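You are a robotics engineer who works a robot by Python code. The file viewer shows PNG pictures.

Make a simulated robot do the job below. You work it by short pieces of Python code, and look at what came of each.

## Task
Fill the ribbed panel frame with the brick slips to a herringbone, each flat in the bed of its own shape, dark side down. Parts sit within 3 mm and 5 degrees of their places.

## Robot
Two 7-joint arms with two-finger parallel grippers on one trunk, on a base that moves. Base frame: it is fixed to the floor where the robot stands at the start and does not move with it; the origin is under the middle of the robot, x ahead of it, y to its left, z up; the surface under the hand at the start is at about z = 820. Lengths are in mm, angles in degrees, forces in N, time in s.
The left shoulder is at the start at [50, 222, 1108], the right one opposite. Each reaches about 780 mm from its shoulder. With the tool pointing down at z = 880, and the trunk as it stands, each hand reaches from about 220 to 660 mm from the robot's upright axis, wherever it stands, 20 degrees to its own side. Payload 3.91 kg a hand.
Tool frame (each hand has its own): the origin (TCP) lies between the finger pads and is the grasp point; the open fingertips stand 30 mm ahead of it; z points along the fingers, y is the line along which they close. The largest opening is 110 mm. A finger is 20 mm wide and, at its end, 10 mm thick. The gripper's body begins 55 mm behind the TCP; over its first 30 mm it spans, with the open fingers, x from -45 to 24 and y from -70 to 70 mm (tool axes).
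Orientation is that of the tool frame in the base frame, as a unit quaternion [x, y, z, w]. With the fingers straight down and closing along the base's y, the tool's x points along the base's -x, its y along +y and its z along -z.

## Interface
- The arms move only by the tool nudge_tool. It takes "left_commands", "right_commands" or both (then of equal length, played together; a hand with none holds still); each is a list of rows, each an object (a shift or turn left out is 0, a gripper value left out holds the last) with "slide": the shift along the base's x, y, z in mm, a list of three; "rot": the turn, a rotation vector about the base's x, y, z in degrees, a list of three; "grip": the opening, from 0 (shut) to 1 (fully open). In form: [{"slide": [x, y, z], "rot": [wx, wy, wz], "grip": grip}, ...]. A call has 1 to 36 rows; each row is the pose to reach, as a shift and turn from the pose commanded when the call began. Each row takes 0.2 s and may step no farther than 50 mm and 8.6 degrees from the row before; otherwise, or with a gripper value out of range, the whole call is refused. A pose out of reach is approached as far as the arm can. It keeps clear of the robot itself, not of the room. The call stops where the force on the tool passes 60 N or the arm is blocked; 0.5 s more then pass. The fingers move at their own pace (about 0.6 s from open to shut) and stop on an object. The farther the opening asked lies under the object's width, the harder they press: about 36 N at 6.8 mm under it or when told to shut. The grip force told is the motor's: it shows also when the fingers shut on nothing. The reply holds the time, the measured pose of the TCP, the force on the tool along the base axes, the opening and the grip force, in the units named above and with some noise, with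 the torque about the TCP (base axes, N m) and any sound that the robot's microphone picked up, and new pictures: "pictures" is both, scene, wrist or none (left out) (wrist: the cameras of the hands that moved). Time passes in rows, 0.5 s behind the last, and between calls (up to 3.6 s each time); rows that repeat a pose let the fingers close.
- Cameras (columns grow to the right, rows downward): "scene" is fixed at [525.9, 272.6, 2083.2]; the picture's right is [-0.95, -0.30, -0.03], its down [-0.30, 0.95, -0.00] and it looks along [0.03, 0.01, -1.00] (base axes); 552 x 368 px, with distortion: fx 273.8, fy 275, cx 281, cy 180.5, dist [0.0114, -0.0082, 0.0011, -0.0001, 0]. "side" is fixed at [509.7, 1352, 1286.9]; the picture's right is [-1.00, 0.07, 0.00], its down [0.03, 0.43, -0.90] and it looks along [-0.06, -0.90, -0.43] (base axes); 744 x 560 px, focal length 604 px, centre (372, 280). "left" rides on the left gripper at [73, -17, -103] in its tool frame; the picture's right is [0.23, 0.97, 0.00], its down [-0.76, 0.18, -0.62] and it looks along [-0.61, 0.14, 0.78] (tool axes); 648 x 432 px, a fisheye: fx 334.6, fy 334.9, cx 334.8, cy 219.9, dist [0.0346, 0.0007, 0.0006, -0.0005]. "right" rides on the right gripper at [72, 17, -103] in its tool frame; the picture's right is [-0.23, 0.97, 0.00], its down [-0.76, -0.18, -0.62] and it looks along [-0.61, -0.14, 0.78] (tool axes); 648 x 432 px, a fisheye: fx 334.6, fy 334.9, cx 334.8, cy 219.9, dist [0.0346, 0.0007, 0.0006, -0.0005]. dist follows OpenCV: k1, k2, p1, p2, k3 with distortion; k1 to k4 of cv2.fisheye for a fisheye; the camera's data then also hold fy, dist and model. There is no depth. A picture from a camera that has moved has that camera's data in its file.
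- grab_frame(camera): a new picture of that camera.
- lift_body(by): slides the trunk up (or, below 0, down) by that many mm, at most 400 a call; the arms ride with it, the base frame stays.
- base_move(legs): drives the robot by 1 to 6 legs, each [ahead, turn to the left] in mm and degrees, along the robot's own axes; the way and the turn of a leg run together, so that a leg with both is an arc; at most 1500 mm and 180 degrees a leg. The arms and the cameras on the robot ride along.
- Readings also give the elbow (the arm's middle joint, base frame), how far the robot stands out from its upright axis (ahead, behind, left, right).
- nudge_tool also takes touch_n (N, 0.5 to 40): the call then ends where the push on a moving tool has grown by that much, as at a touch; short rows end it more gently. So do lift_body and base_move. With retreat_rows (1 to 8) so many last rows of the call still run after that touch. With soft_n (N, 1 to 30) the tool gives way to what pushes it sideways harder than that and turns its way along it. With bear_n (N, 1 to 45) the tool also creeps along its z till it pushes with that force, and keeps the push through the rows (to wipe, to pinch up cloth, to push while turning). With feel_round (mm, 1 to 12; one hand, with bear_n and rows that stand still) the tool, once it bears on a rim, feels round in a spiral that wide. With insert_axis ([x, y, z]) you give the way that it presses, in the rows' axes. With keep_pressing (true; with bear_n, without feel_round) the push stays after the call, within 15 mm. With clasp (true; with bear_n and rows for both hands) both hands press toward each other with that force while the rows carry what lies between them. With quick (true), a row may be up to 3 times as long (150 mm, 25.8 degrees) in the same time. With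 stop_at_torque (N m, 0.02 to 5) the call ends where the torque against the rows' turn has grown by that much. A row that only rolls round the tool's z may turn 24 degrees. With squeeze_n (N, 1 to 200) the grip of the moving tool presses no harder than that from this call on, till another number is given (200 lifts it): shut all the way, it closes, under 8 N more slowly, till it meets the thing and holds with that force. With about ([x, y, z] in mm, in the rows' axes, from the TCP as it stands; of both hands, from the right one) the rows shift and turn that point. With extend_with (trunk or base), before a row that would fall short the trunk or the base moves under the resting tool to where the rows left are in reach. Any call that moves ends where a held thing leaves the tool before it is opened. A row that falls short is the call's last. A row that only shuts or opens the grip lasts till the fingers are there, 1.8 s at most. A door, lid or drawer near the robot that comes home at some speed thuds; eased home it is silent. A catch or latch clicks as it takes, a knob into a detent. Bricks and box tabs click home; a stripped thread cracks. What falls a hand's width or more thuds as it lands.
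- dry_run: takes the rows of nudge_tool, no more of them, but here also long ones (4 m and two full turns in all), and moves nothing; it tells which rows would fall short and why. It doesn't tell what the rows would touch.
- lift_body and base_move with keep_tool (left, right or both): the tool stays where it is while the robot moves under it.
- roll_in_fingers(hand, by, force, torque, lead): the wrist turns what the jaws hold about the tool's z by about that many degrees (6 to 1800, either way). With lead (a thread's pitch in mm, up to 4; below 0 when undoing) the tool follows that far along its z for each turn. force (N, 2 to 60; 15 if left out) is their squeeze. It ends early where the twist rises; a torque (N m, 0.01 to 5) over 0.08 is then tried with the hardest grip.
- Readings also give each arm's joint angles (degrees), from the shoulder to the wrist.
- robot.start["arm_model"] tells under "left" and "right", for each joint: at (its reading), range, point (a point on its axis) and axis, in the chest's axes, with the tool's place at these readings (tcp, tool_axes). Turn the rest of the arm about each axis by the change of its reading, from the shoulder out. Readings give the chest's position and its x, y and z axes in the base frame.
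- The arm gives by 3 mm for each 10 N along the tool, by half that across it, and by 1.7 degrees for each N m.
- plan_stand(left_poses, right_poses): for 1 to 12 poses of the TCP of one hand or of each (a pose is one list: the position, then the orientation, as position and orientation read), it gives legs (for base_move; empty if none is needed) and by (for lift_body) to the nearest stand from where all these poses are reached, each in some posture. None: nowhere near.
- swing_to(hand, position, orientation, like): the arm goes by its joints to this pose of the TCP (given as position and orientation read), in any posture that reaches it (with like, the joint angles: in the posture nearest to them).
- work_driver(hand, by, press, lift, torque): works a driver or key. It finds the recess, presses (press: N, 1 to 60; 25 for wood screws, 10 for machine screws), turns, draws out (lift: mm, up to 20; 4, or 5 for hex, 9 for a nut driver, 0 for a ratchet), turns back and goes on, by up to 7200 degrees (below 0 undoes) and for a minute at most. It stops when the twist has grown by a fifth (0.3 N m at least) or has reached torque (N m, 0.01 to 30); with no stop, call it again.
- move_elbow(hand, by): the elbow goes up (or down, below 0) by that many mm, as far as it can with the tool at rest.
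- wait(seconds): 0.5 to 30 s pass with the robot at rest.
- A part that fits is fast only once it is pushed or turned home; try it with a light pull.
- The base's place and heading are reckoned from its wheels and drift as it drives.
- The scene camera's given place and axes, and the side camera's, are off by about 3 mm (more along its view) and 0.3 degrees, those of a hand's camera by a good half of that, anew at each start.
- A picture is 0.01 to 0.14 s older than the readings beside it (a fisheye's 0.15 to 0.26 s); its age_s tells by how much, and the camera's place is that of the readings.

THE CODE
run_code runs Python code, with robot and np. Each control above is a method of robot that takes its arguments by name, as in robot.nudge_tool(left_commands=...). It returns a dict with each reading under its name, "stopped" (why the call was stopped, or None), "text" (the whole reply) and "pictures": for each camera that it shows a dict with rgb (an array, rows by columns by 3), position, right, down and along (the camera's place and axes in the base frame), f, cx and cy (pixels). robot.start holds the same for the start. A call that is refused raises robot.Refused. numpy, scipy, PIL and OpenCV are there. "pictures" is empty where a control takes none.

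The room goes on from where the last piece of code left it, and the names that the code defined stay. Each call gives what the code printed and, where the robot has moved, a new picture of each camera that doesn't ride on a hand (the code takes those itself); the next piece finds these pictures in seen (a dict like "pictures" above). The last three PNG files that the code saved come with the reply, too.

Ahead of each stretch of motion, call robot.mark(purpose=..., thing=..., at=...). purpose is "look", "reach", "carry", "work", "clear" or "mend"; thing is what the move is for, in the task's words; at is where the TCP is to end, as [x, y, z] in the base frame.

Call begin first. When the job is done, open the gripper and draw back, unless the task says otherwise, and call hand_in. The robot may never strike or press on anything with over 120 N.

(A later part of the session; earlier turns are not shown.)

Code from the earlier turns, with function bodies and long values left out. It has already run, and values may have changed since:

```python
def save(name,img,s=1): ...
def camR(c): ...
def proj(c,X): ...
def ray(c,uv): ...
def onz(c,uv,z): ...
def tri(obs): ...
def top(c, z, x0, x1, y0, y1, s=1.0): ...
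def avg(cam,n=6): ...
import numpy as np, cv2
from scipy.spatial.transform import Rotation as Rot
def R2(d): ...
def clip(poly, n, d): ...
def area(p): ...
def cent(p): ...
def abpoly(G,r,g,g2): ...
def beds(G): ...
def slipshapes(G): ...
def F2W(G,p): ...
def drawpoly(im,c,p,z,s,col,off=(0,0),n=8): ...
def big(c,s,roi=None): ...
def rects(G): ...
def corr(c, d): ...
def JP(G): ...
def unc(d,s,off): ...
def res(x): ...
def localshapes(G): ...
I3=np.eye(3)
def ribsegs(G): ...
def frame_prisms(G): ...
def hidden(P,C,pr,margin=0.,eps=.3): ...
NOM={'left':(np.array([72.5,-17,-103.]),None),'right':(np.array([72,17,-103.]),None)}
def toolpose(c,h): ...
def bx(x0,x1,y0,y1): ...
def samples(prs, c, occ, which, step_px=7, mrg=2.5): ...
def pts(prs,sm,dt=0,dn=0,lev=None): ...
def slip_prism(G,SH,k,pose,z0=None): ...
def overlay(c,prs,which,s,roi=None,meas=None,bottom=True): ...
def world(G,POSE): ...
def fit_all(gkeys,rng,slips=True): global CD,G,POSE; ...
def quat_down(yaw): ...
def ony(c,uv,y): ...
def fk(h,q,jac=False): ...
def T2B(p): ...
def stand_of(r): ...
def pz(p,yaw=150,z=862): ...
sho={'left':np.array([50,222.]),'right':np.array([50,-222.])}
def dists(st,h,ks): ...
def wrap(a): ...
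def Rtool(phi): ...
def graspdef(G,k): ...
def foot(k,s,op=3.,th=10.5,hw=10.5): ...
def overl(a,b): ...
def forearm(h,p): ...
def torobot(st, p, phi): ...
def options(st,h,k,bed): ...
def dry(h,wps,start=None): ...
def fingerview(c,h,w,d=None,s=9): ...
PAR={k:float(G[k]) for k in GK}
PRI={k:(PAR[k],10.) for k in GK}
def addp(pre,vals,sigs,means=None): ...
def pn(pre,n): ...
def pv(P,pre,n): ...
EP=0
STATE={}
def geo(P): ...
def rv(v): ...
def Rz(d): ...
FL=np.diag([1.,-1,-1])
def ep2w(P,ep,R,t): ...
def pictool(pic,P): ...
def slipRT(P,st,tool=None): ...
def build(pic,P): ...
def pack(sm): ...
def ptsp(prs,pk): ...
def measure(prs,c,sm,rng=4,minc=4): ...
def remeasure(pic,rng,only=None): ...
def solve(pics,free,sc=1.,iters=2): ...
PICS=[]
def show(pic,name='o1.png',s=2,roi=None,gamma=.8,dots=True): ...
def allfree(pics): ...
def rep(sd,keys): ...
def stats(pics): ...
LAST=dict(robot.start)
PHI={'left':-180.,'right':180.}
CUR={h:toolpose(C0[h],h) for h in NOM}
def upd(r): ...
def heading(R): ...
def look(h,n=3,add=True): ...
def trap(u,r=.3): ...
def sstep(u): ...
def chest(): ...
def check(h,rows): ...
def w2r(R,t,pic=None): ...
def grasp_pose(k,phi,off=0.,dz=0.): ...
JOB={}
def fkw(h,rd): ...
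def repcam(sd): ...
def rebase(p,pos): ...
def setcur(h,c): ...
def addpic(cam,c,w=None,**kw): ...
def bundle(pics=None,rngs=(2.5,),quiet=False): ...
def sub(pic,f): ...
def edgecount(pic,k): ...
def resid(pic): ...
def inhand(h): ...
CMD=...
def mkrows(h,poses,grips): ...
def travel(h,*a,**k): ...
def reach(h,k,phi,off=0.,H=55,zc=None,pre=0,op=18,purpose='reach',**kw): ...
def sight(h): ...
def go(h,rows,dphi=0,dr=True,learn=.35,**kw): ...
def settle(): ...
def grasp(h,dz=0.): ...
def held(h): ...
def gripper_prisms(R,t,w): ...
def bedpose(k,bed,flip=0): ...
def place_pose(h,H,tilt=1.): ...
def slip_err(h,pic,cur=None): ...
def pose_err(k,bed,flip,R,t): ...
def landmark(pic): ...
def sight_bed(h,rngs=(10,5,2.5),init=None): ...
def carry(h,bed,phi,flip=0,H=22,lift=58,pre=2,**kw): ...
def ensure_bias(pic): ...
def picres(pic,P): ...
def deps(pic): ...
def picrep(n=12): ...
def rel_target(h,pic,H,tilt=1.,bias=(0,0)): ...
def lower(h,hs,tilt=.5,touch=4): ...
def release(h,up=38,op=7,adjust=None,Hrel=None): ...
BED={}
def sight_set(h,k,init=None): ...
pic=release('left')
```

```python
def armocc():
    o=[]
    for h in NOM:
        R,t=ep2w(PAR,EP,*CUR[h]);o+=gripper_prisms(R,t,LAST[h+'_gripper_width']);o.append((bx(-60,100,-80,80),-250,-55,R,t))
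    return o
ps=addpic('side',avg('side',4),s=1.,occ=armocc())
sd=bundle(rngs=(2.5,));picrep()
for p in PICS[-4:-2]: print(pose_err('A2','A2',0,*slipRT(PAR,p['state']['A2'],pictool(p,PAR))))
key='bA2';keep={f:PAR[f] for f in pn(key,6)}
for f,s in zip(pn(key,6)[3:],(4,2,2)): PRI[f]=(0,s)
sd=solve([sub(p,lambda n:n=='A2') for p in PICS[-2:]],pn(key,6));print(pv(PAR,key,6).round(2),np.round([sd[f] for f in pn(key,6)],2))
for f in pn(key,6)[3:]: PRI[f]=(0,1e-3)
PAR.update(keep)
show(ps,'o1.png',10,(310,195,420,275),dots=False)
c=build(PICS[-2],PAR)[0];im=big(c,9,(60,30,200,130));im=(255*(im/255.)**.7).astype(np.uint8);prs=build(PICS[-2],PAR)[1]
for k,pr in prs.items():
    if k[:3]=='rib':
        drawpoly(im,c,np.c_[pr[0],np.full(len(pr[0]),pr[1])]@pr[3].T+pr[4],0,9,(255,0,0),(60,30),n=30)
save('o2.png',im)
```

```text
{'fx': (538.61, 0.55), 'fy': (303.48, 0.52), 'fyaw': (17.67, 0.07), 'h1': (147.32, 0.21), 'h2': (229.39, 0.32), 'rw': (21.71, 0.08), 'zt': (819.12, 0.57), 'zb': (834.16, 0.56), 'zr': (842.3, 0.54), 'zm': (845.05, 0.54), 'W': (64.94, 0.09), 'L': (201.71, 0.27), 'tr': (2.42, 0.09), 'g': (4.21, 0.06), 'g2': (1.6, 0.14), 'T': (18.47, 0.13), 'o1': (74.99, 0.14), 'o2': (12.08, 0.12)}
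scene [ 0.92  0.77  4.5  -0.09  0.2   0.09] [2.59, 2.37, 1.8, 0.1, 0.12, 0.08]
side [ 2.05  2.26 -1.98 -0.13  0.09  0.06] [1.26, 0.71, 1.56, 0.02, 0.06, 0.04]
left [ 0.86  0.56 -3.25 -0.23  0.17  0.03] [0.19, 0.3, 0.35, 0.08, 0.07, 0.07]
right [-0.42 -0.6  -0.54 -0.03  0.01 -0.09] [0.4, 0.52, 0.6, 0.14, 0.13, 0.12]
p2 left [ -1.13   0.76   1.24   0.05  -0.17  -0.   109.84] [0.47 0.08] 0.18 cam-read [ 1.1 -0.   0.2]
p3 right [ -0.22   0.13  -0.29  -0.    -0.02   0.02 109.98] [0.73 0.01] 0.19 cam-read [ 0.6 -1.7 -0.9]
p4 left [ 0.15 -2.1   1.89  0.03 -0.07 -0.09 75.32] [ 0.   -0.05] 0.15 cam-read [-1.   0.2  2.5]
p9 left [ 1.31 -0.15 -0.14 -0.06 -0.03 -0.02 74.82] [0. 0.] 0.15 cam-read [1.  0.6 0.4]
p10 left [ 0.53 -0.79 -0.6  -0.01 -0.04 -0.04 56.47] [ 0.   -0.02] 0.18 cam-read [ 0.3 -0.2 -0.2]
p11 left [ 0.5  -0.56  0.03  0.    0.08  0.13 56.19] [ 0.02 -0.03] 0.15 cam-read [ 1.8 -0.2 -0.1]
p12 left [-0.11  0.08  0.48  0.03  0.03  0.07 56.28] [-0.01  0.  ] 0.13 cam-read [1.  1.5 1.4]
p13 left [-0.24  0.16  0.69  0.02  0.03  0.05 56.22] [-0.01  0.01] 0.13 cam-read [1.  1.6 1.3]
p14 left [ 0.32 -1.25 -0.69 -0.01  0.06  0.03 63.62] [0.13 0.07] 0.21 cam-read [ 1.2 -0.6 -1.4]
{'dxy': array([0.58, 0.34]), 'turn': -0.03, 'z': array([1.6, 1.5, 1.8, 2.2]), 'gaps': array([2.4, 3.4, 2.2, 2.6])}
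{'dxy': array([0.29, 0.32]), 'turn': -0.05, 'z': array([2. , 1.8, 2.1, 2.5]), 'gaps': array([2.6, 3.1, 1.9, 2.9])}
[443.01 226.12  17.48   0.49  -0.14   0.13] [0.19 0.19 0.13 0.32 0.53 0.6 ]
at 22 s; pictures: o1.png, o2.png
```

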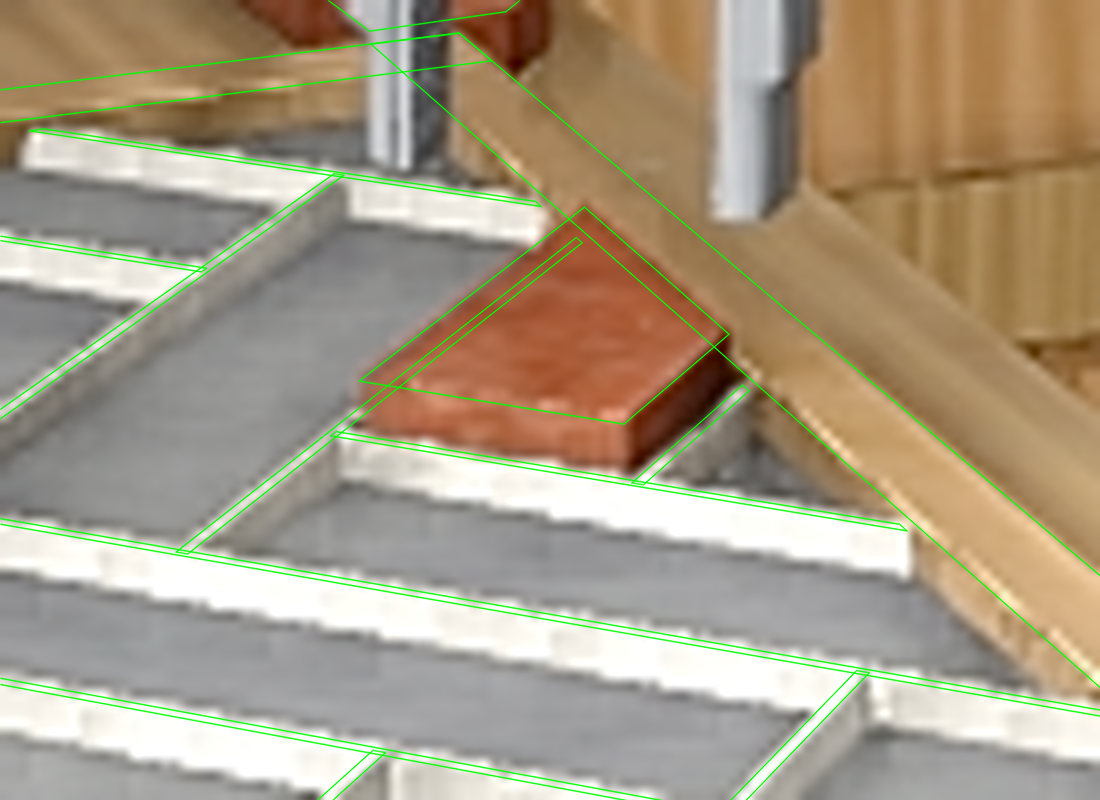

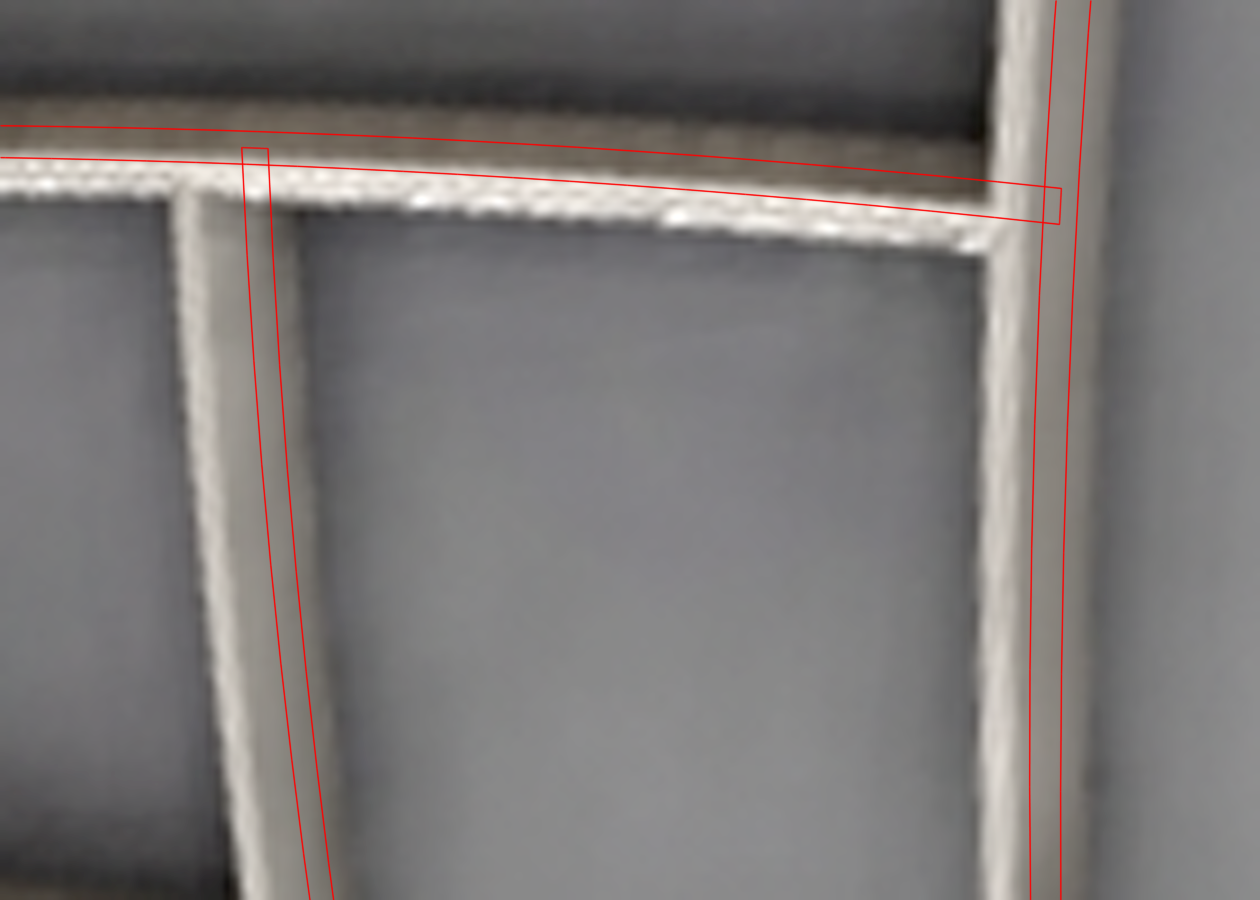

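```python
_samples=samples
def samples(prs,c,occ,which,**k): return [s for s in _samples(prs,c,occ,which,**k) if not(s[0][:3]=='rib' and s[2]==0)]
sd=bundle(rngs=(2.5,))
def stand():
    cp,ca=chest();R,t=ep2w(PAR,EP,Rz(ca),np.r_[cp,0]);return t[:2],heading(R)
def opts(h,k,bed,off=0.):
    """yaw pairs (pick, place), in world axes, with the wrist roll that they need"""
    g=geo(PAR)[0];sp,sa=stand();v=pv(PAR,STATE[k][1],3);gp,al,w,_=graspdef(g,STATE[k][2]);gp=gp+off*R2(al)[:,0];out=[]
    for flip in((0,1) if k in('A0','B0') else (0,)):
        own=STATE[k][2];ex=0
        xy,yaw=bedpose(k,bed,flip);p0=R2(v[2])@gp+v[:2];p1=R2(yaw)@gp+xy
        h0,h1=[forearm(h,R2(-sa)@(p-sp))+sa for p in(p0,p1)]
        for a in(0,180):
            q0,q1=wrap(v[2]+al+a-h0),wrap(yaw+al+a-h1);out.append(dict(flip=flip,f0=h0+q0,f1=h1+q1,q0=q0,q1=q1,p0=p0,p1=p1))
    s=sp+R2(sa)@sho[h]
    print(h,k,'->',bed,'dist',[int(np.linalg.norm(p-s)) for p in(p0,p1)],'robot frame',[(R2(-sa)@(p-sp)).round() for p in(p0,p1)],'now',round(PHI[h]))
    for o in out: print('    flip',o['flip'],'phi %.0f -> %.0f  roll %.0f -> %.0f  total %.0f'%(o['f0'],o['f1'],o['q0'],o['q1'],abs(o['f0']-PHI[h])+abs(o['f1']-o['f0'])))
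    return out
def trial(h,o,extra=0):
    """dry run of the whole pick and place from where the arm is"""
    cp,ca=chest();s=cp+R2(ca)@sho[h];wp=[]
    def rp(p): return w2r(I3,np.r_[p,0])[1][:2]
    def arc(a,b,fa,fb,z,n):
        a=a-s;b=b-s;aa,ab=[ca+wrap(np.degrees(np.arctan2(v[1],v[0]))-ca) for v in(a,b)];ra,rb=np.linalg.norm(a),np.linalg.norm(b)
        for u in np.arange(1,n+1)/n:
            ln=a+(b-a)*u;an=np.radians(aa+(ab-aa)*u);po=(ra+(rb-ra)*u)*np.array([np.cos(an),np.sin(an)])
            wp.append((np.r_[s+(ln if np.linalg.norm(ln)>300 else po),z],fa+(fb-fa)*u))
    p0,p1=rp(o['p0']),rp(o['p1']);arc(CMD[h][1][:2],p0,PHI[h],o['f0'],916,6);wp+=[(np.r_[p0,861],o['f0']),(np.r_[p0,920],o['f0'])]
    arc(p0,p1,o['f0'],o['f1'],920,8);wp+=[(np.r_[p1,876],o['f1']),(np.r_[p1,876],o['f1']+extra),(np.r_[p1,920],o['f1'])]
    return dry(h,wp,(CMD[h][1],PHI[h]))
o=opts('left','D-1','D0')
print(trial('left',o[0],-6));print(trial('left',o[1]))
```

```text
{'fx': (538.64, 0.55), 'fy': (303.48, 0.52), 'fyaw': (17.67, 0.07), 'h1': (147.34, 0.21), 'h2': (229.44, 0.32), 'rw': (21.72, 0.08), 'zt': (819.09, 0.57), 'zb': (835.01, 0.65), 'zr': (842.16, 0.54), 'zm': (844.94, 0.55), 'W': (64.94, 0.09), 'L': (201.72, 0.28), 'tr': (2.41, 0.09), 'g': (4.25, 0.06), 'g2': (1.66, 0.14), 'T': (18.39, 0.14), 'o1': (74.99, 0.15), 'o2': (12.09, 0.12)}
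scene [ 0.88  0.83  4.29 -0.08  0.2   0.08] [2.59, 2.36, 1.79, 0.1, 0.12, 0.08]
side [ 2.17  2.53 -1.93 -0.12  0.08  0.05] [1.26, 0.72, 1.56, 0.02, 0.06, 0.04]
left [ 0.86  0.52 -3.16 -0.23  0.17  0.04] [0.19, 0.3, 0.35, 0.08, 0.07, 0.07]
right [-0.43 -0.61 -0.5  -0.03  0.   -0.09] [0.4, 0.52, 0.6, 0.14, 0.13, 0.12]
left D-1 -> D0 dist [512, 512] robot frame [array([363., 628.]), array([548., 104.])] now -117
    flip 0 phi -67 -> -207  roll -93 -> -168  total 190
    flip 0 phi 113 -> -27  roll 87 -> 12  total 370
(19, 'every row is in reach')
(19, 'every row is in reach')
at 22 s; pictures: scene, side
```

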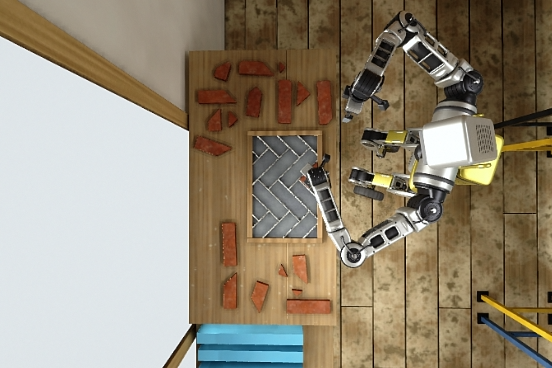

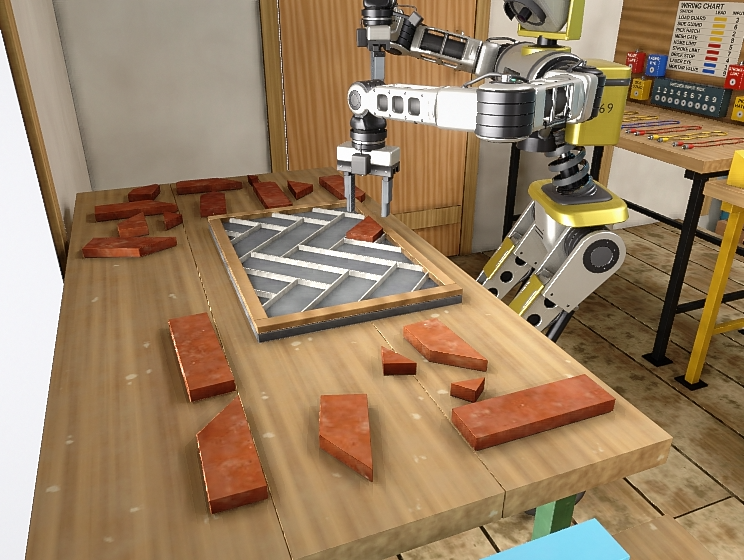

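```python
DEPTH=6.8
def reach(h,k,phi,off=0.,H=55,zc=None,pre=0,op=18,purpose='reach',**kw):
    R,t,f,w=grasp_pose(k,phi,off);R,t=w2r(R,t);JOB[h]=dict(k=k,phi=f,off=off,op=op,purpose=purpose)
    rows,dp=travel(h,R,t+[0,0,H],f,zc=zc,grip=w+op,pre=pre,**kw)
    robot.mark(purpose=purpose,thing='brick slip',at=[round(float(x),1) for x in t])
    go(h,rows,dp);settle();return sight(h)
def grasp(h,dz=0.):
    J=JOB[h];k=J['k'];pic=J['pic'];Rw,tw,f,w=grasp_pose(k,J['phi'],J['off'],dz);R,t=w2r(Rw,tw,pic);R0,t0=CMD[h]
    t=t+.7*(t0-CUR[h][1])
    dr=Rot.from_matrix(R@R0.T).as_rotvec(degrees=True);N=5;poses=[]
    for i in range(1,N+1):
        a=sstep(i/3);b=[.2,.52,.8,.95,1][i-1];poses.append((rv(dr*a)@R0,np.r_[t0[:2]+(t-t0)[:2]*a,t0[2]+(t-t0)[2]*b]))
    rows=mkrows(h,poses+[poses[-1]]*2,[None]*N+[w+7,max(0,w-10)])
    robot.mark(purpose=J.get('purpose','reach'),thing='brick slip',at=[round(float(x),1) for x in t])
    go(h,rows,learn=0);J['w']=w
    if LAST[h+'_finger_force']<25: settle()
    print('  width',LAST[h+'_gripper_width'],'of',round(w,1),'force',LAST[h+'_finger_force'])
    if LAST[h+'_finger_force']<15 or abs(LAST[h+'_gripper_width']-w+1)>3.5: raise RuntimeError('grip not as expected')
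    p=held(h);p['skip']=True;return p
def sight_ok(h,tol=6):
    J=JOB[h];pic=J['pic'];cnt=edgecount(pic,J['k']);r=resid(sub(pic,lambda n:n==J['k']))
    if sum(v>=4 for v in cnt.values())<3 or r>.6: raise RuntimeError('poor sight of the slip')
pic=reach('left','D-1',-67);show(pic,'o1.png',2);sight_ok('left')
p=grasp('left');show(p,'o2.png',2)
```

```text
[left 14 rows] t=24.8 stop=None pos=[362.7, 629.9, 915.7] F=[-0.2, -0.1, 0.4] M=[0.01, 0.04, 0.03] w=74.5 gf=0.0 q=[88, 85, -88, 66, -90, 89, -86] chestz=1111.1 {"left joints allow a turn about the tool's z of": [80.0, -250.0]}
  reading - aim [-1.01  1.48  0.03 -0.29 -0.22 -0.13]
  slip D-1 moved by [-1.2   0.87  0.05] pic [ 0.04 -0.02 -1.    0.03 -0.01  0.   74.74] edges {0: 24, 1: 27, 2: 18, 3: 17} res 0.21 cam-read [ 0.8 -0.5  1.3]
  [left 7 rows] t=27.6 stop=None pos=[362.7, 630.3, 861.5] F=[-1.7, -0.8, 0.8] M=[0.0, -0.02, 0.02] w=56.4 gf=36.4 q=[81, 83, -92, 64, -86, 80, -87] chestz=1111.1 {'left_mean force': [-0.65, 0.03, 0.44], 'right_mean force': [0.02, -0.28, 0.17], "left joints allow a turn about the tool's z of": [80.0, -250.0]}
  reading - aim [-0.17  1.57 -0.16 -0.25  0.18 -0.02]
  width 56.4 of 56.5 force 36.4
  expected: grasp point xy [ 0.81 -0.44] depth 6.97 yaw -0.02 tilt [ 0.35 -0.01]
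  seen:     grasp point xy [ 1.26 -0.16] depth 6.16 yaw 0.08 tilt [ 0.15 -0.1 ] {0: 16, 1: 40, 2: 13, 3: 11} 0.19 w 56.83
at 28 s; pictures: scene, side, o1.png, o2.png
```

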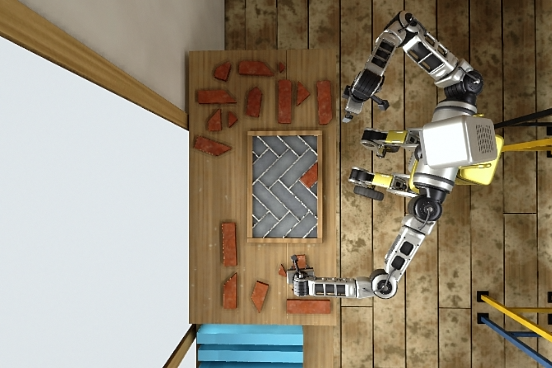

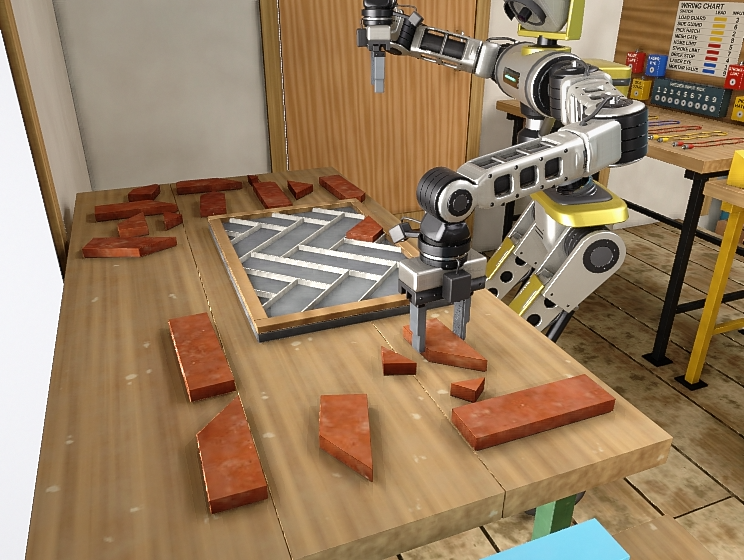

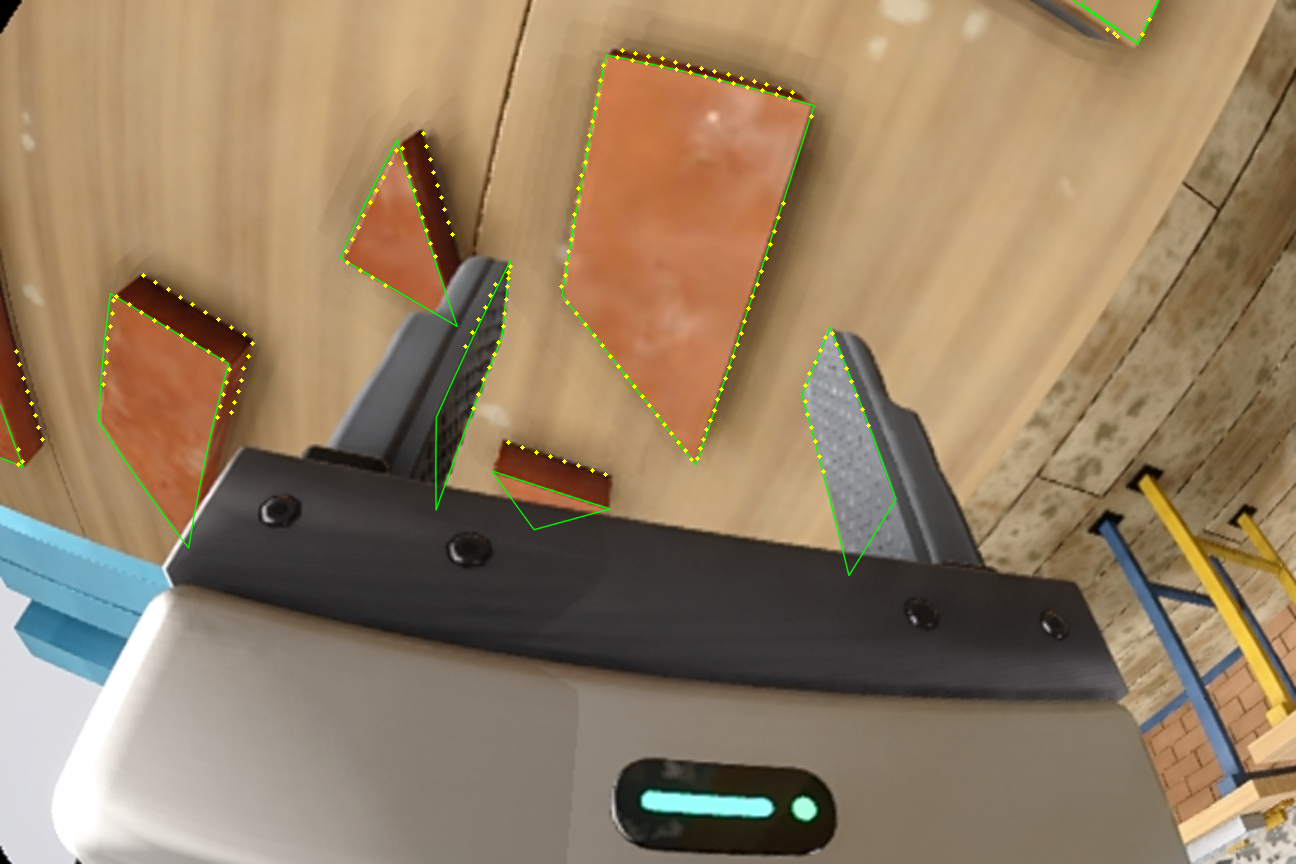

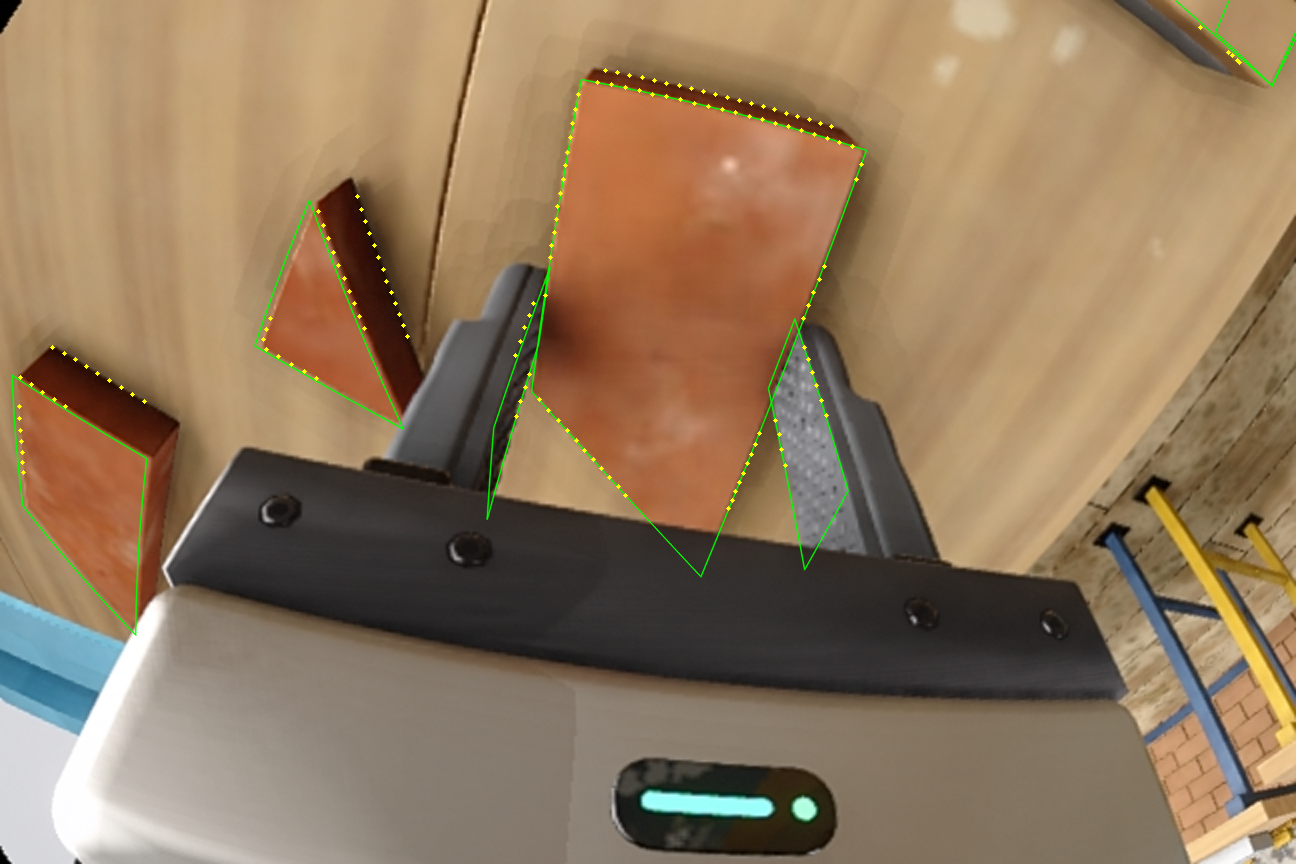

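```python
def stop_height(h,op=6.,margin=.9):
    """height of the slip's underside over the bed at which the fingertips still clear what is under them"""
    J=JOB[h];k=J['k'];g,SH,fp=geo(PAR);Rw,tw=place_pose(h,0,0);U=Rw@FL;top=-1e9;why=None
    obs=dict(fp);obs.update({j:(SH[st[2]],0,g['T'])+slipRT(PAR,st) for j,st in STATE.items() if st[0]=='bed'})
    for s in(1,-1):
        y=sorted([s*J['w']/2,s*(J['w']/2+10+op)]);ft=bx(-11.5,11.5,*y)@U[:2,:2].T+tw[:2]
        for nm,(poly,z0,z1,R,t) in obs.items():
            if z1+t[2]>top and overl(ft,poly@R[:2,:2].T+t[:2]): top=z1+t[2];why=nm
    return top+margin-(tw[2]-30),why
def setdown(h,tilt=.5):
    J=JOB[h];Hs,why=stop_height(h);H0=float(np.mean(slip_err(h,J['bpic'],CUR[h])['z']));print('  finger limit',round(Hs,1),why,'from',round(H0,1))
    end=Hs if Hs>0 else -1.6
    hs=[H0-1.5,H0-4]
    while hs[-1]-4>max(end,0)+3.5: hs.append(hs[-1]-4)
    e=max(end,0);hs+=[x for x in(e+3.2,e+1.6,e+.6) if x<hs[-1]-.5]+([e] if end>0 else [0,-.8,-1.6])
    r=lower(h,hs,tilt,touch=4.5);J['Hs']=Hs
    settle();print('  mean force',LAST[h+'_mean force'])
    return sight_bed(h,rngs=(5,2.5),init=J['bpic'])
pic=carry('left','D0',-207,H=16);show(pic,'o1.png',2)
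e=slip_err('left',pic);assert np.abs(e['dxy']).max()<5 and resid(sub(pic,landmark(pic)))<.5
pic=setdown('left');show(pic,'o2.png',2)
```

```text
[left 25 rows] t=33.0 stop=None pos=[551.8, 105.3, 893.8] F=[0.2, 0.1, -2.1] M=[-0.02, 0.0, 0.02] w=56.4 gf=36.6 q=[86, 19, -89, 65, -93, 88, -161] chestz=1111.4 {"left joints allow a turn about the tool's z of": [10.0, -330.0]}
  reading - aim [ 2.07  1.98  0.56 -0.14 -0.08  0.23]
  pic [-1.05  0.66 -0.38 -0.23 -0.13 -0.04 56.72] sd [0.12 0.14 0.15 0.07 0.08 0.03] n 270 res 0.27 0.1 {0: 21, 1: 39, 2: 14, 3: 11}
  hand: grasp point xy [ 1.35 -0.11] depth 6.18 yaw -0.14 tilt [0.43 0.18]
  vs bed: {'dxy': array([0.91, 1.9 ]), 'turn': 0.04, 'z': array([16.6, 15.3, 15.8, 16.6]), 'gaps': array([0.9, 3. , 5.1, 3.2])}
  finger limit -1.4 rimR from 16.1
  [left 10 rows] t=36.0 stop=stopped in row 10 (left hand): the force on the tool changed by as much as was asked; the commanded pose now lies on the row's line, as far along as the tool got pos=[550.4, 101.1, 877.7] F=[-0.3, -0.8, -0.2] M=[-0.08, -0.02, -0.01] w=56.4 gf=36.1 q=[85, 18, -90, 64, -94, 87, -160] chestz=1111.4 {"left joints allow a turn about the tool's z of": [10.0, -330.0], 'stopped in row 10 (left hand)': "the force on the tool changed by as much as was asked; the commanded pose now lies on the row's line, as far along as the tool got"}
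  reading - aim [ 0.63 -0.64  1.94  0.11 -0.32  0.1 ]
  STOPPED stopped in row 10 (left hand): the force on the tool changed by as much as was asked; the commanded pose now lies on the row's line, as far along as the tool got
  mean force [-0.02, 0.07, -0.17]
  pic [-1.48  0.74  0.75 -0.14  0.01  0.02 56.77] sd [0.1  0.08 0.11 0.08 0.09 0.03] n 254 res 0.26 0.17 {0: 21, 1: 40, 2: 14, 3: 11}
  hand: grasp point xy [ 1.28 -0.16] depth 6.04 yaw -0.13 tilt [0.35 0.29]
  vs bed: {'dxy': array([-0.67, -1.26]), 'turn': -0.0, 'z': array([1.4, 1. , 0.9, 1.1]), 'gaps': array([4.5, 3. , 1.6, 0.7])}
at 37 s; pictures: scene, side, o1.png, o2.png
```

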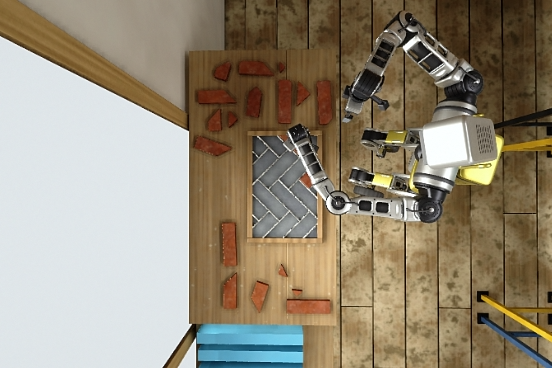

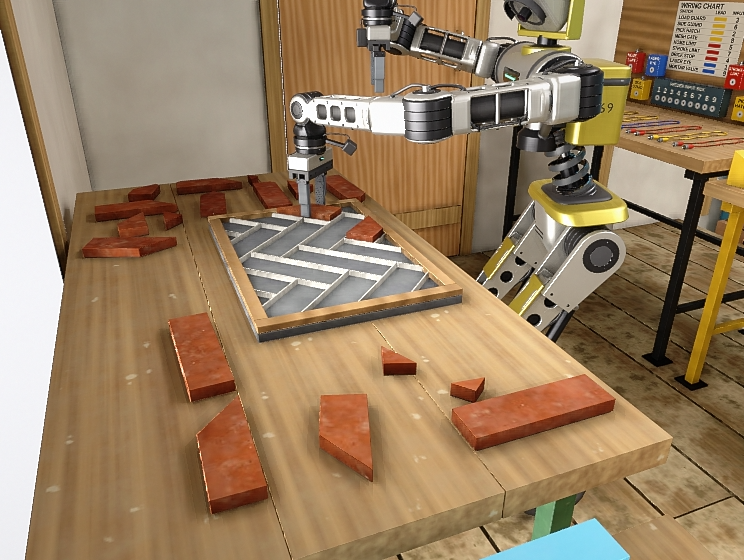

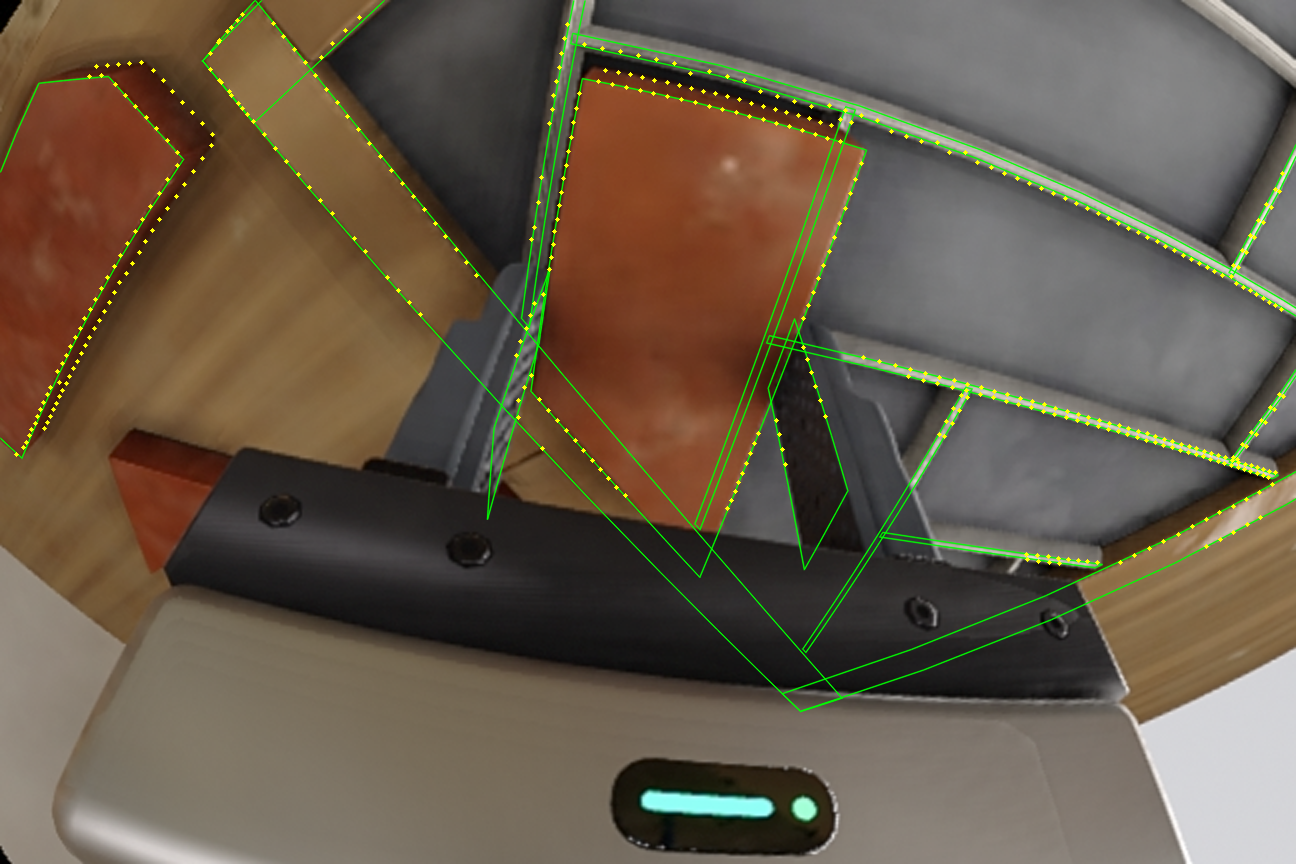

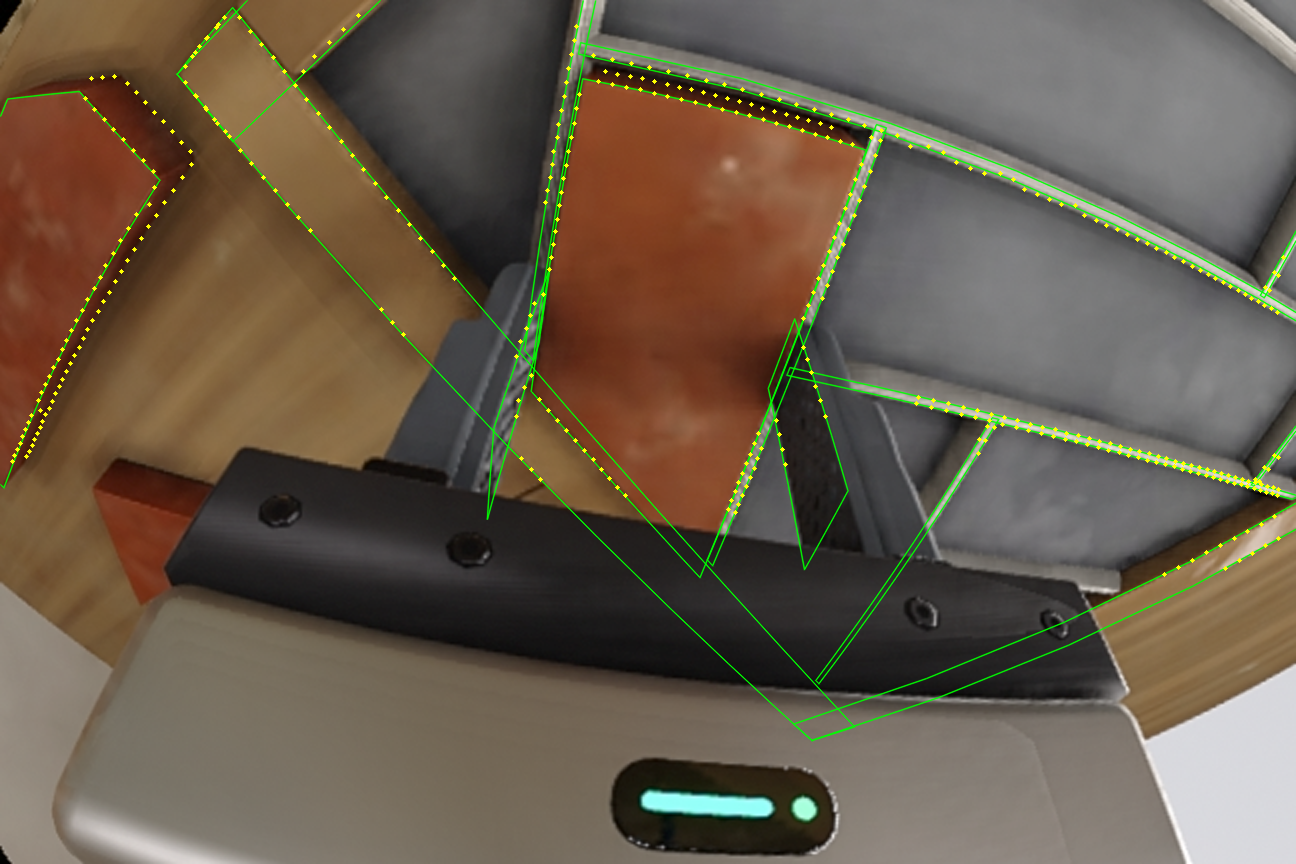

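```python
sd=bundle(rngs=(2.5,));picrep(5);print(inhand('left'),slip_err('left',pic))
show(pic,'o1.png',5,(250,0,560,200),gamma=1,dots=True)
save('o2.png',big(pic['c'],5,(250,0,560,200)))
```

```text
{'fx': (538.6, 0.48), 'fy': (303.57, 0.45), 'fyaw': (17.69, 0.06), 'h1': (147.3, 0.19), 'h2': (229.56, 0.28), 'rw': (21.59, 0.06), 'zt': (819.39, 0.48), 'zb': (835.29, 0.57), 'zr': (842.36, 0.45), 'zm': (845.05, 0.46), 'W': (64.91, 0.08), 'L': (201.8, 0.25), 'tr': (2.41, 0.08), 'g': (4.24, 0.05), 'g2': (1.79, 0.11), 'T': (18.25, 0.12), 'o1': (74.99, 0.12), 'o2': (12.11, 0.11)}
scene [ 0.9   0.94  4.17 -0.08  0.2   0.06] [2.58, 2.36, 1.71, 0.1, 0.12, 0.07]
side [ 2.67  2.65 -1.76 -0.11  0.06  0.05] [1.15, 0.63, 1.42, 0.02, 0.06, 0.03]
left [ 0.99  0.65 -3.12 -0.24  0.13  0.01] [0.16, 0.26, 0.29, 0.06, 0.06, 0.06]
right [-0.43 -0.56 -0.58 -0.03  0.   -0.08] [0.4, 0.51, 0.59, 0.14, 0.13, 0.12]
p13 left [-0.14  0.05  0.66  0.03  0.07  0.04 56.24] [-0.02  0.01] 0.11 cam-read [1.  1.6 1.3]
p14 left [ 0.39 -1.29 -0.62  0.02  0.11 -0.01 63.53] [0.12 0.  ] 0.18 cam-read [ 1.2 -0.6 -1.4]
p16 left [ 0.9  -0.73 -0.37 -0.   -0.07  0.01 74.72] [0.   0.06] 0.2 cam-read [ 0.8 -0.5  1.3]
p18 left [-1.01  0.62 -0.47 -0.1  -0.1   0.03 56.69] [ 0.08 -0.02] 0.2 cam-read [-0.4 -0.1  0.4]
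p19 left [-1.53  0.76  0.73 -0.06  0.01  0.07 56.74] [ 0.02 -0.04] 0.21 cam-read [ 0.2 -0.5  1.5]
grasp point xy [ 1.24 -0.18] depth 6.24 yaw -0.14 tilt [0.44 0.27] {'dxy': array([-0.65, -1.28]), 'turn': 0.02, 'z': array([1.3, 1.1, 1. , 1.1]), 'gaps': array([4.4, 3. , 1.6, 0.8])}
at 37 s; pictures: o1.png, o2.png
```

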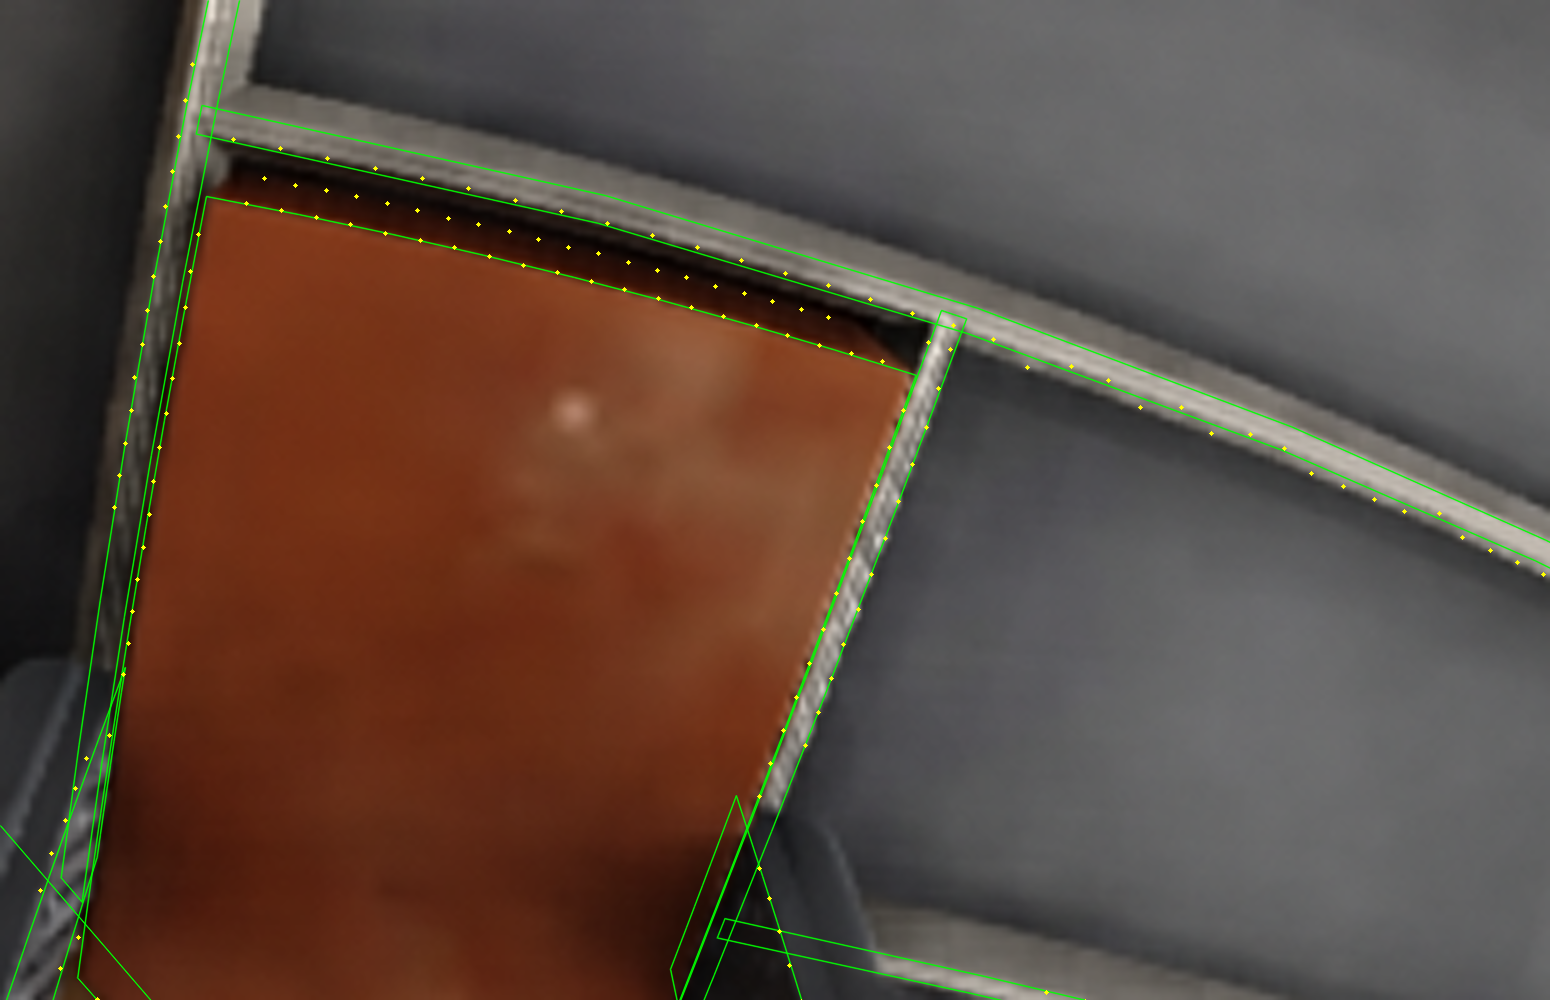

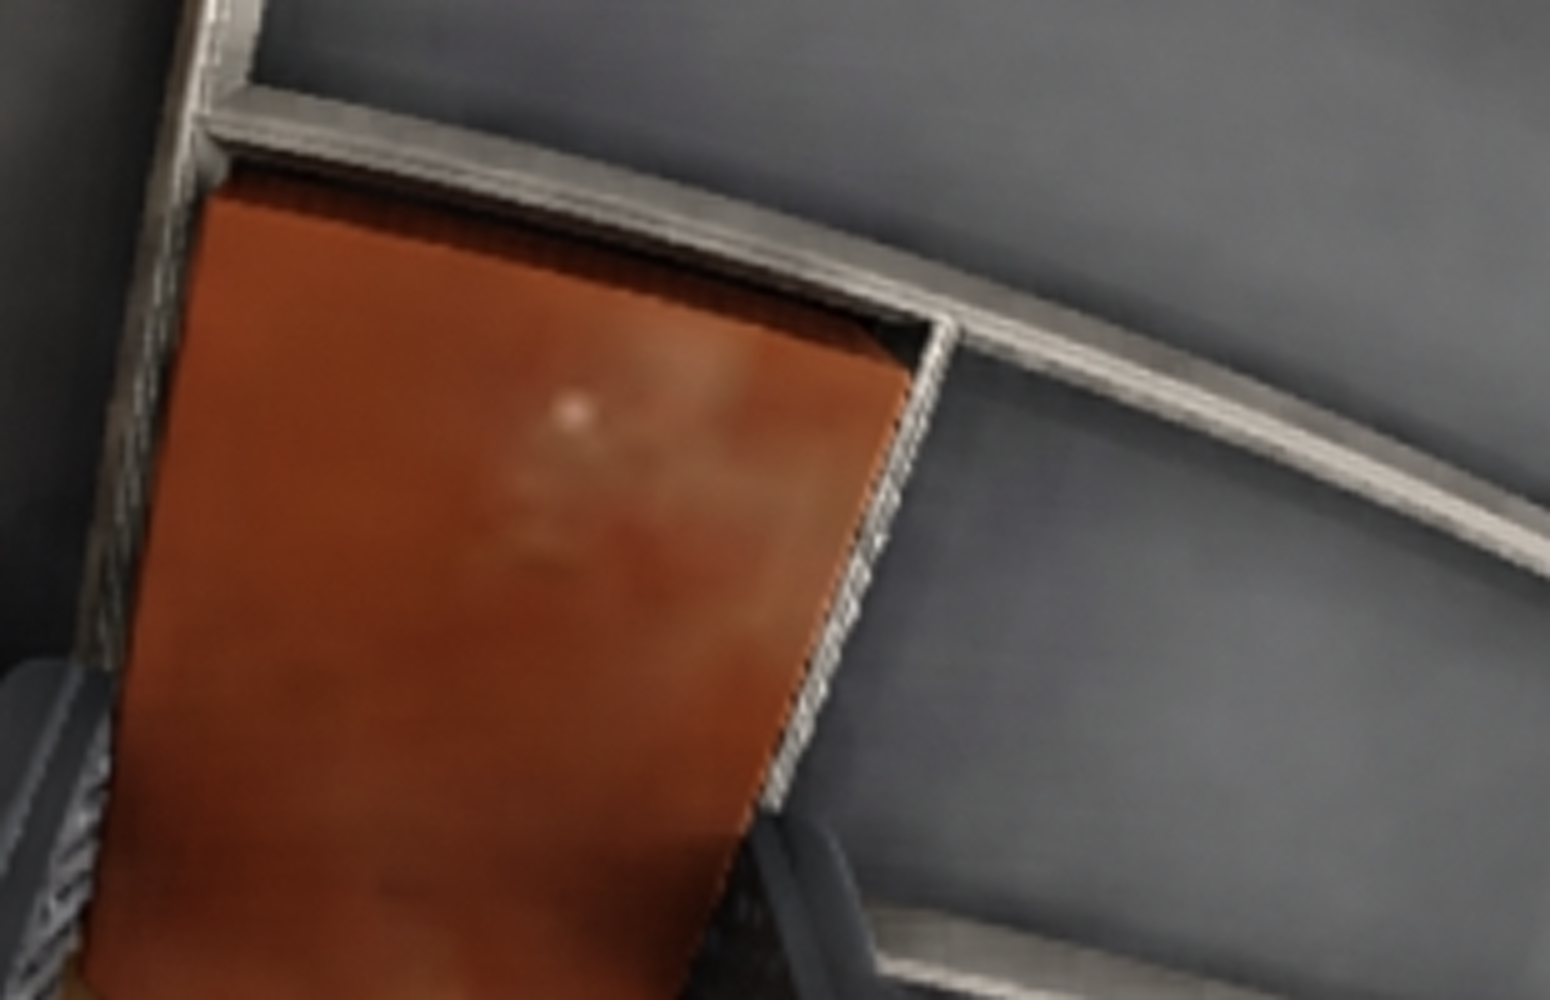

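```python
def letgo(h,up=38,op=10,gain=1.):
    J=JOB[h];k=J['k'];pic=J['bpic'];e=slip_err(h,pic,CUR[h]);H=float(np.mean(e['z']));Hs=max(J['Hs'],0.7)
    R0,t0=CMD[h];Rw,tw=place_pose(h,Hs,0);Rn,tn=pictool(pic,PAR)
    d=np.r_[-e['dxy']*gain,min(0,Hs-H)];ep=pv(PAR,'ep%d'%EP,3);d=Rz(-ep[2])@d;tu=-e['turn'] if abs(e['turn'])>.25 else 0
    poses=[];gs=[]
    if np.linalg.norm(d[:2])<.7: d[:2]=0
    if np.linalg.norm(d)>.4 or tu:
        R0=Rz(tu)@R0;t0=t0+d;poses+=[(R0,t0),(R0,t0)];gs+=[None,None]
    poses+=[(R0,t0)];gs+=[J['w']+op]
    for a in(.08,.3,.62,.9,1): poses.append((R0,t0+[0,0,up*a]));gs.append(None)
    print('  last shift',d.round(2),round(tu,2))
    robot.mark(purpose='clear',thing='brick slip',at=[round(float(x),1) for x in poses[-1][1]])
    go(h,mkrows(h,poses,gs))
    xy,yaw=bedpose(k,J['bed'],J['flip'])
    key='b'+k;addp(key,[xy[0],xy[1],yaw,0,0,0],[3,3,3,1e-3,1e-3,1e-3]);STATE[k]=('bed',key,STATE[k][2]);BED[k]=(J['bed'],J['flip'])
    settle();return sight_set(h,k,init=pic)
pic=letgo('left');show(pic,'o1.png',2)
for k in('D1','B-1'): o=opts('right',k,k)
o=opts('left','B2','B2')
```

```text
last shift [ 0.65  1.28 -0.43] 0
  [left 8 rows] t=38.8 stop=None pos=[549.0, 102.7, 917.7] F=[-0.1, 0.0, -0.2] M=[0.01, 0.03, 0.01] w=66.6 gf=0.0 q=[89, 18, -88, 66, -92, 91, -160] chestz=1111.4 {"left joints allow a turn about the tool's z of": [10.0, -330.0]}
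  reading - aim [-2.05  0.32  2.42  0.03  0.11  0.11]
  pic [-0.21  1.22  0.18  0.08 -0.02  0.06 66.78] res 0.25 0.32 {0: 31, 1: 14, 2: 19, 3: 18}
  lies flat-fit: {'dxy': array([-0.73, -0.49]), 'turn': 0.03, 'z': array([0., 0., 0., 0.]), 'gaps': array([3.8, 2.6, 2.2, 1.5])}
  free fit: dz,tilt [ 0.99 -0.31  0.02] sd [0.35 0.83 0.5 ]
right D1 -> D1 dist [541, 519] robot frame [array([ 583., -122.]), array([482.,  67.])] now 180
    flip 0 phi 104 -> 153  roll 73 -> 94  total 124
    flip 0 phi -76 -> -27  roll -107 -> -86  total 304
right B-1 -> B-1 dist [445, 810] robot frame [array([ 482., -115.]), array([588., 384.])] now 180
    flip 0 phi -69 -> 153  roll -120 -> 101  total 471
    flip 0 phi 111 -> -27  roll 60 -> -79  total 207
left B2 -> B2 dist [596, 364] robot frame [array([436., 677.]), array([411., 276.])] now -207
    flip 0 phi -46 -> -72  roll -93 -> -34  total 187
    flip 0 phi 134 -> 108  roll 87 -> 146  total 367
at 39 s; pictures: scene, side, o1.png
```

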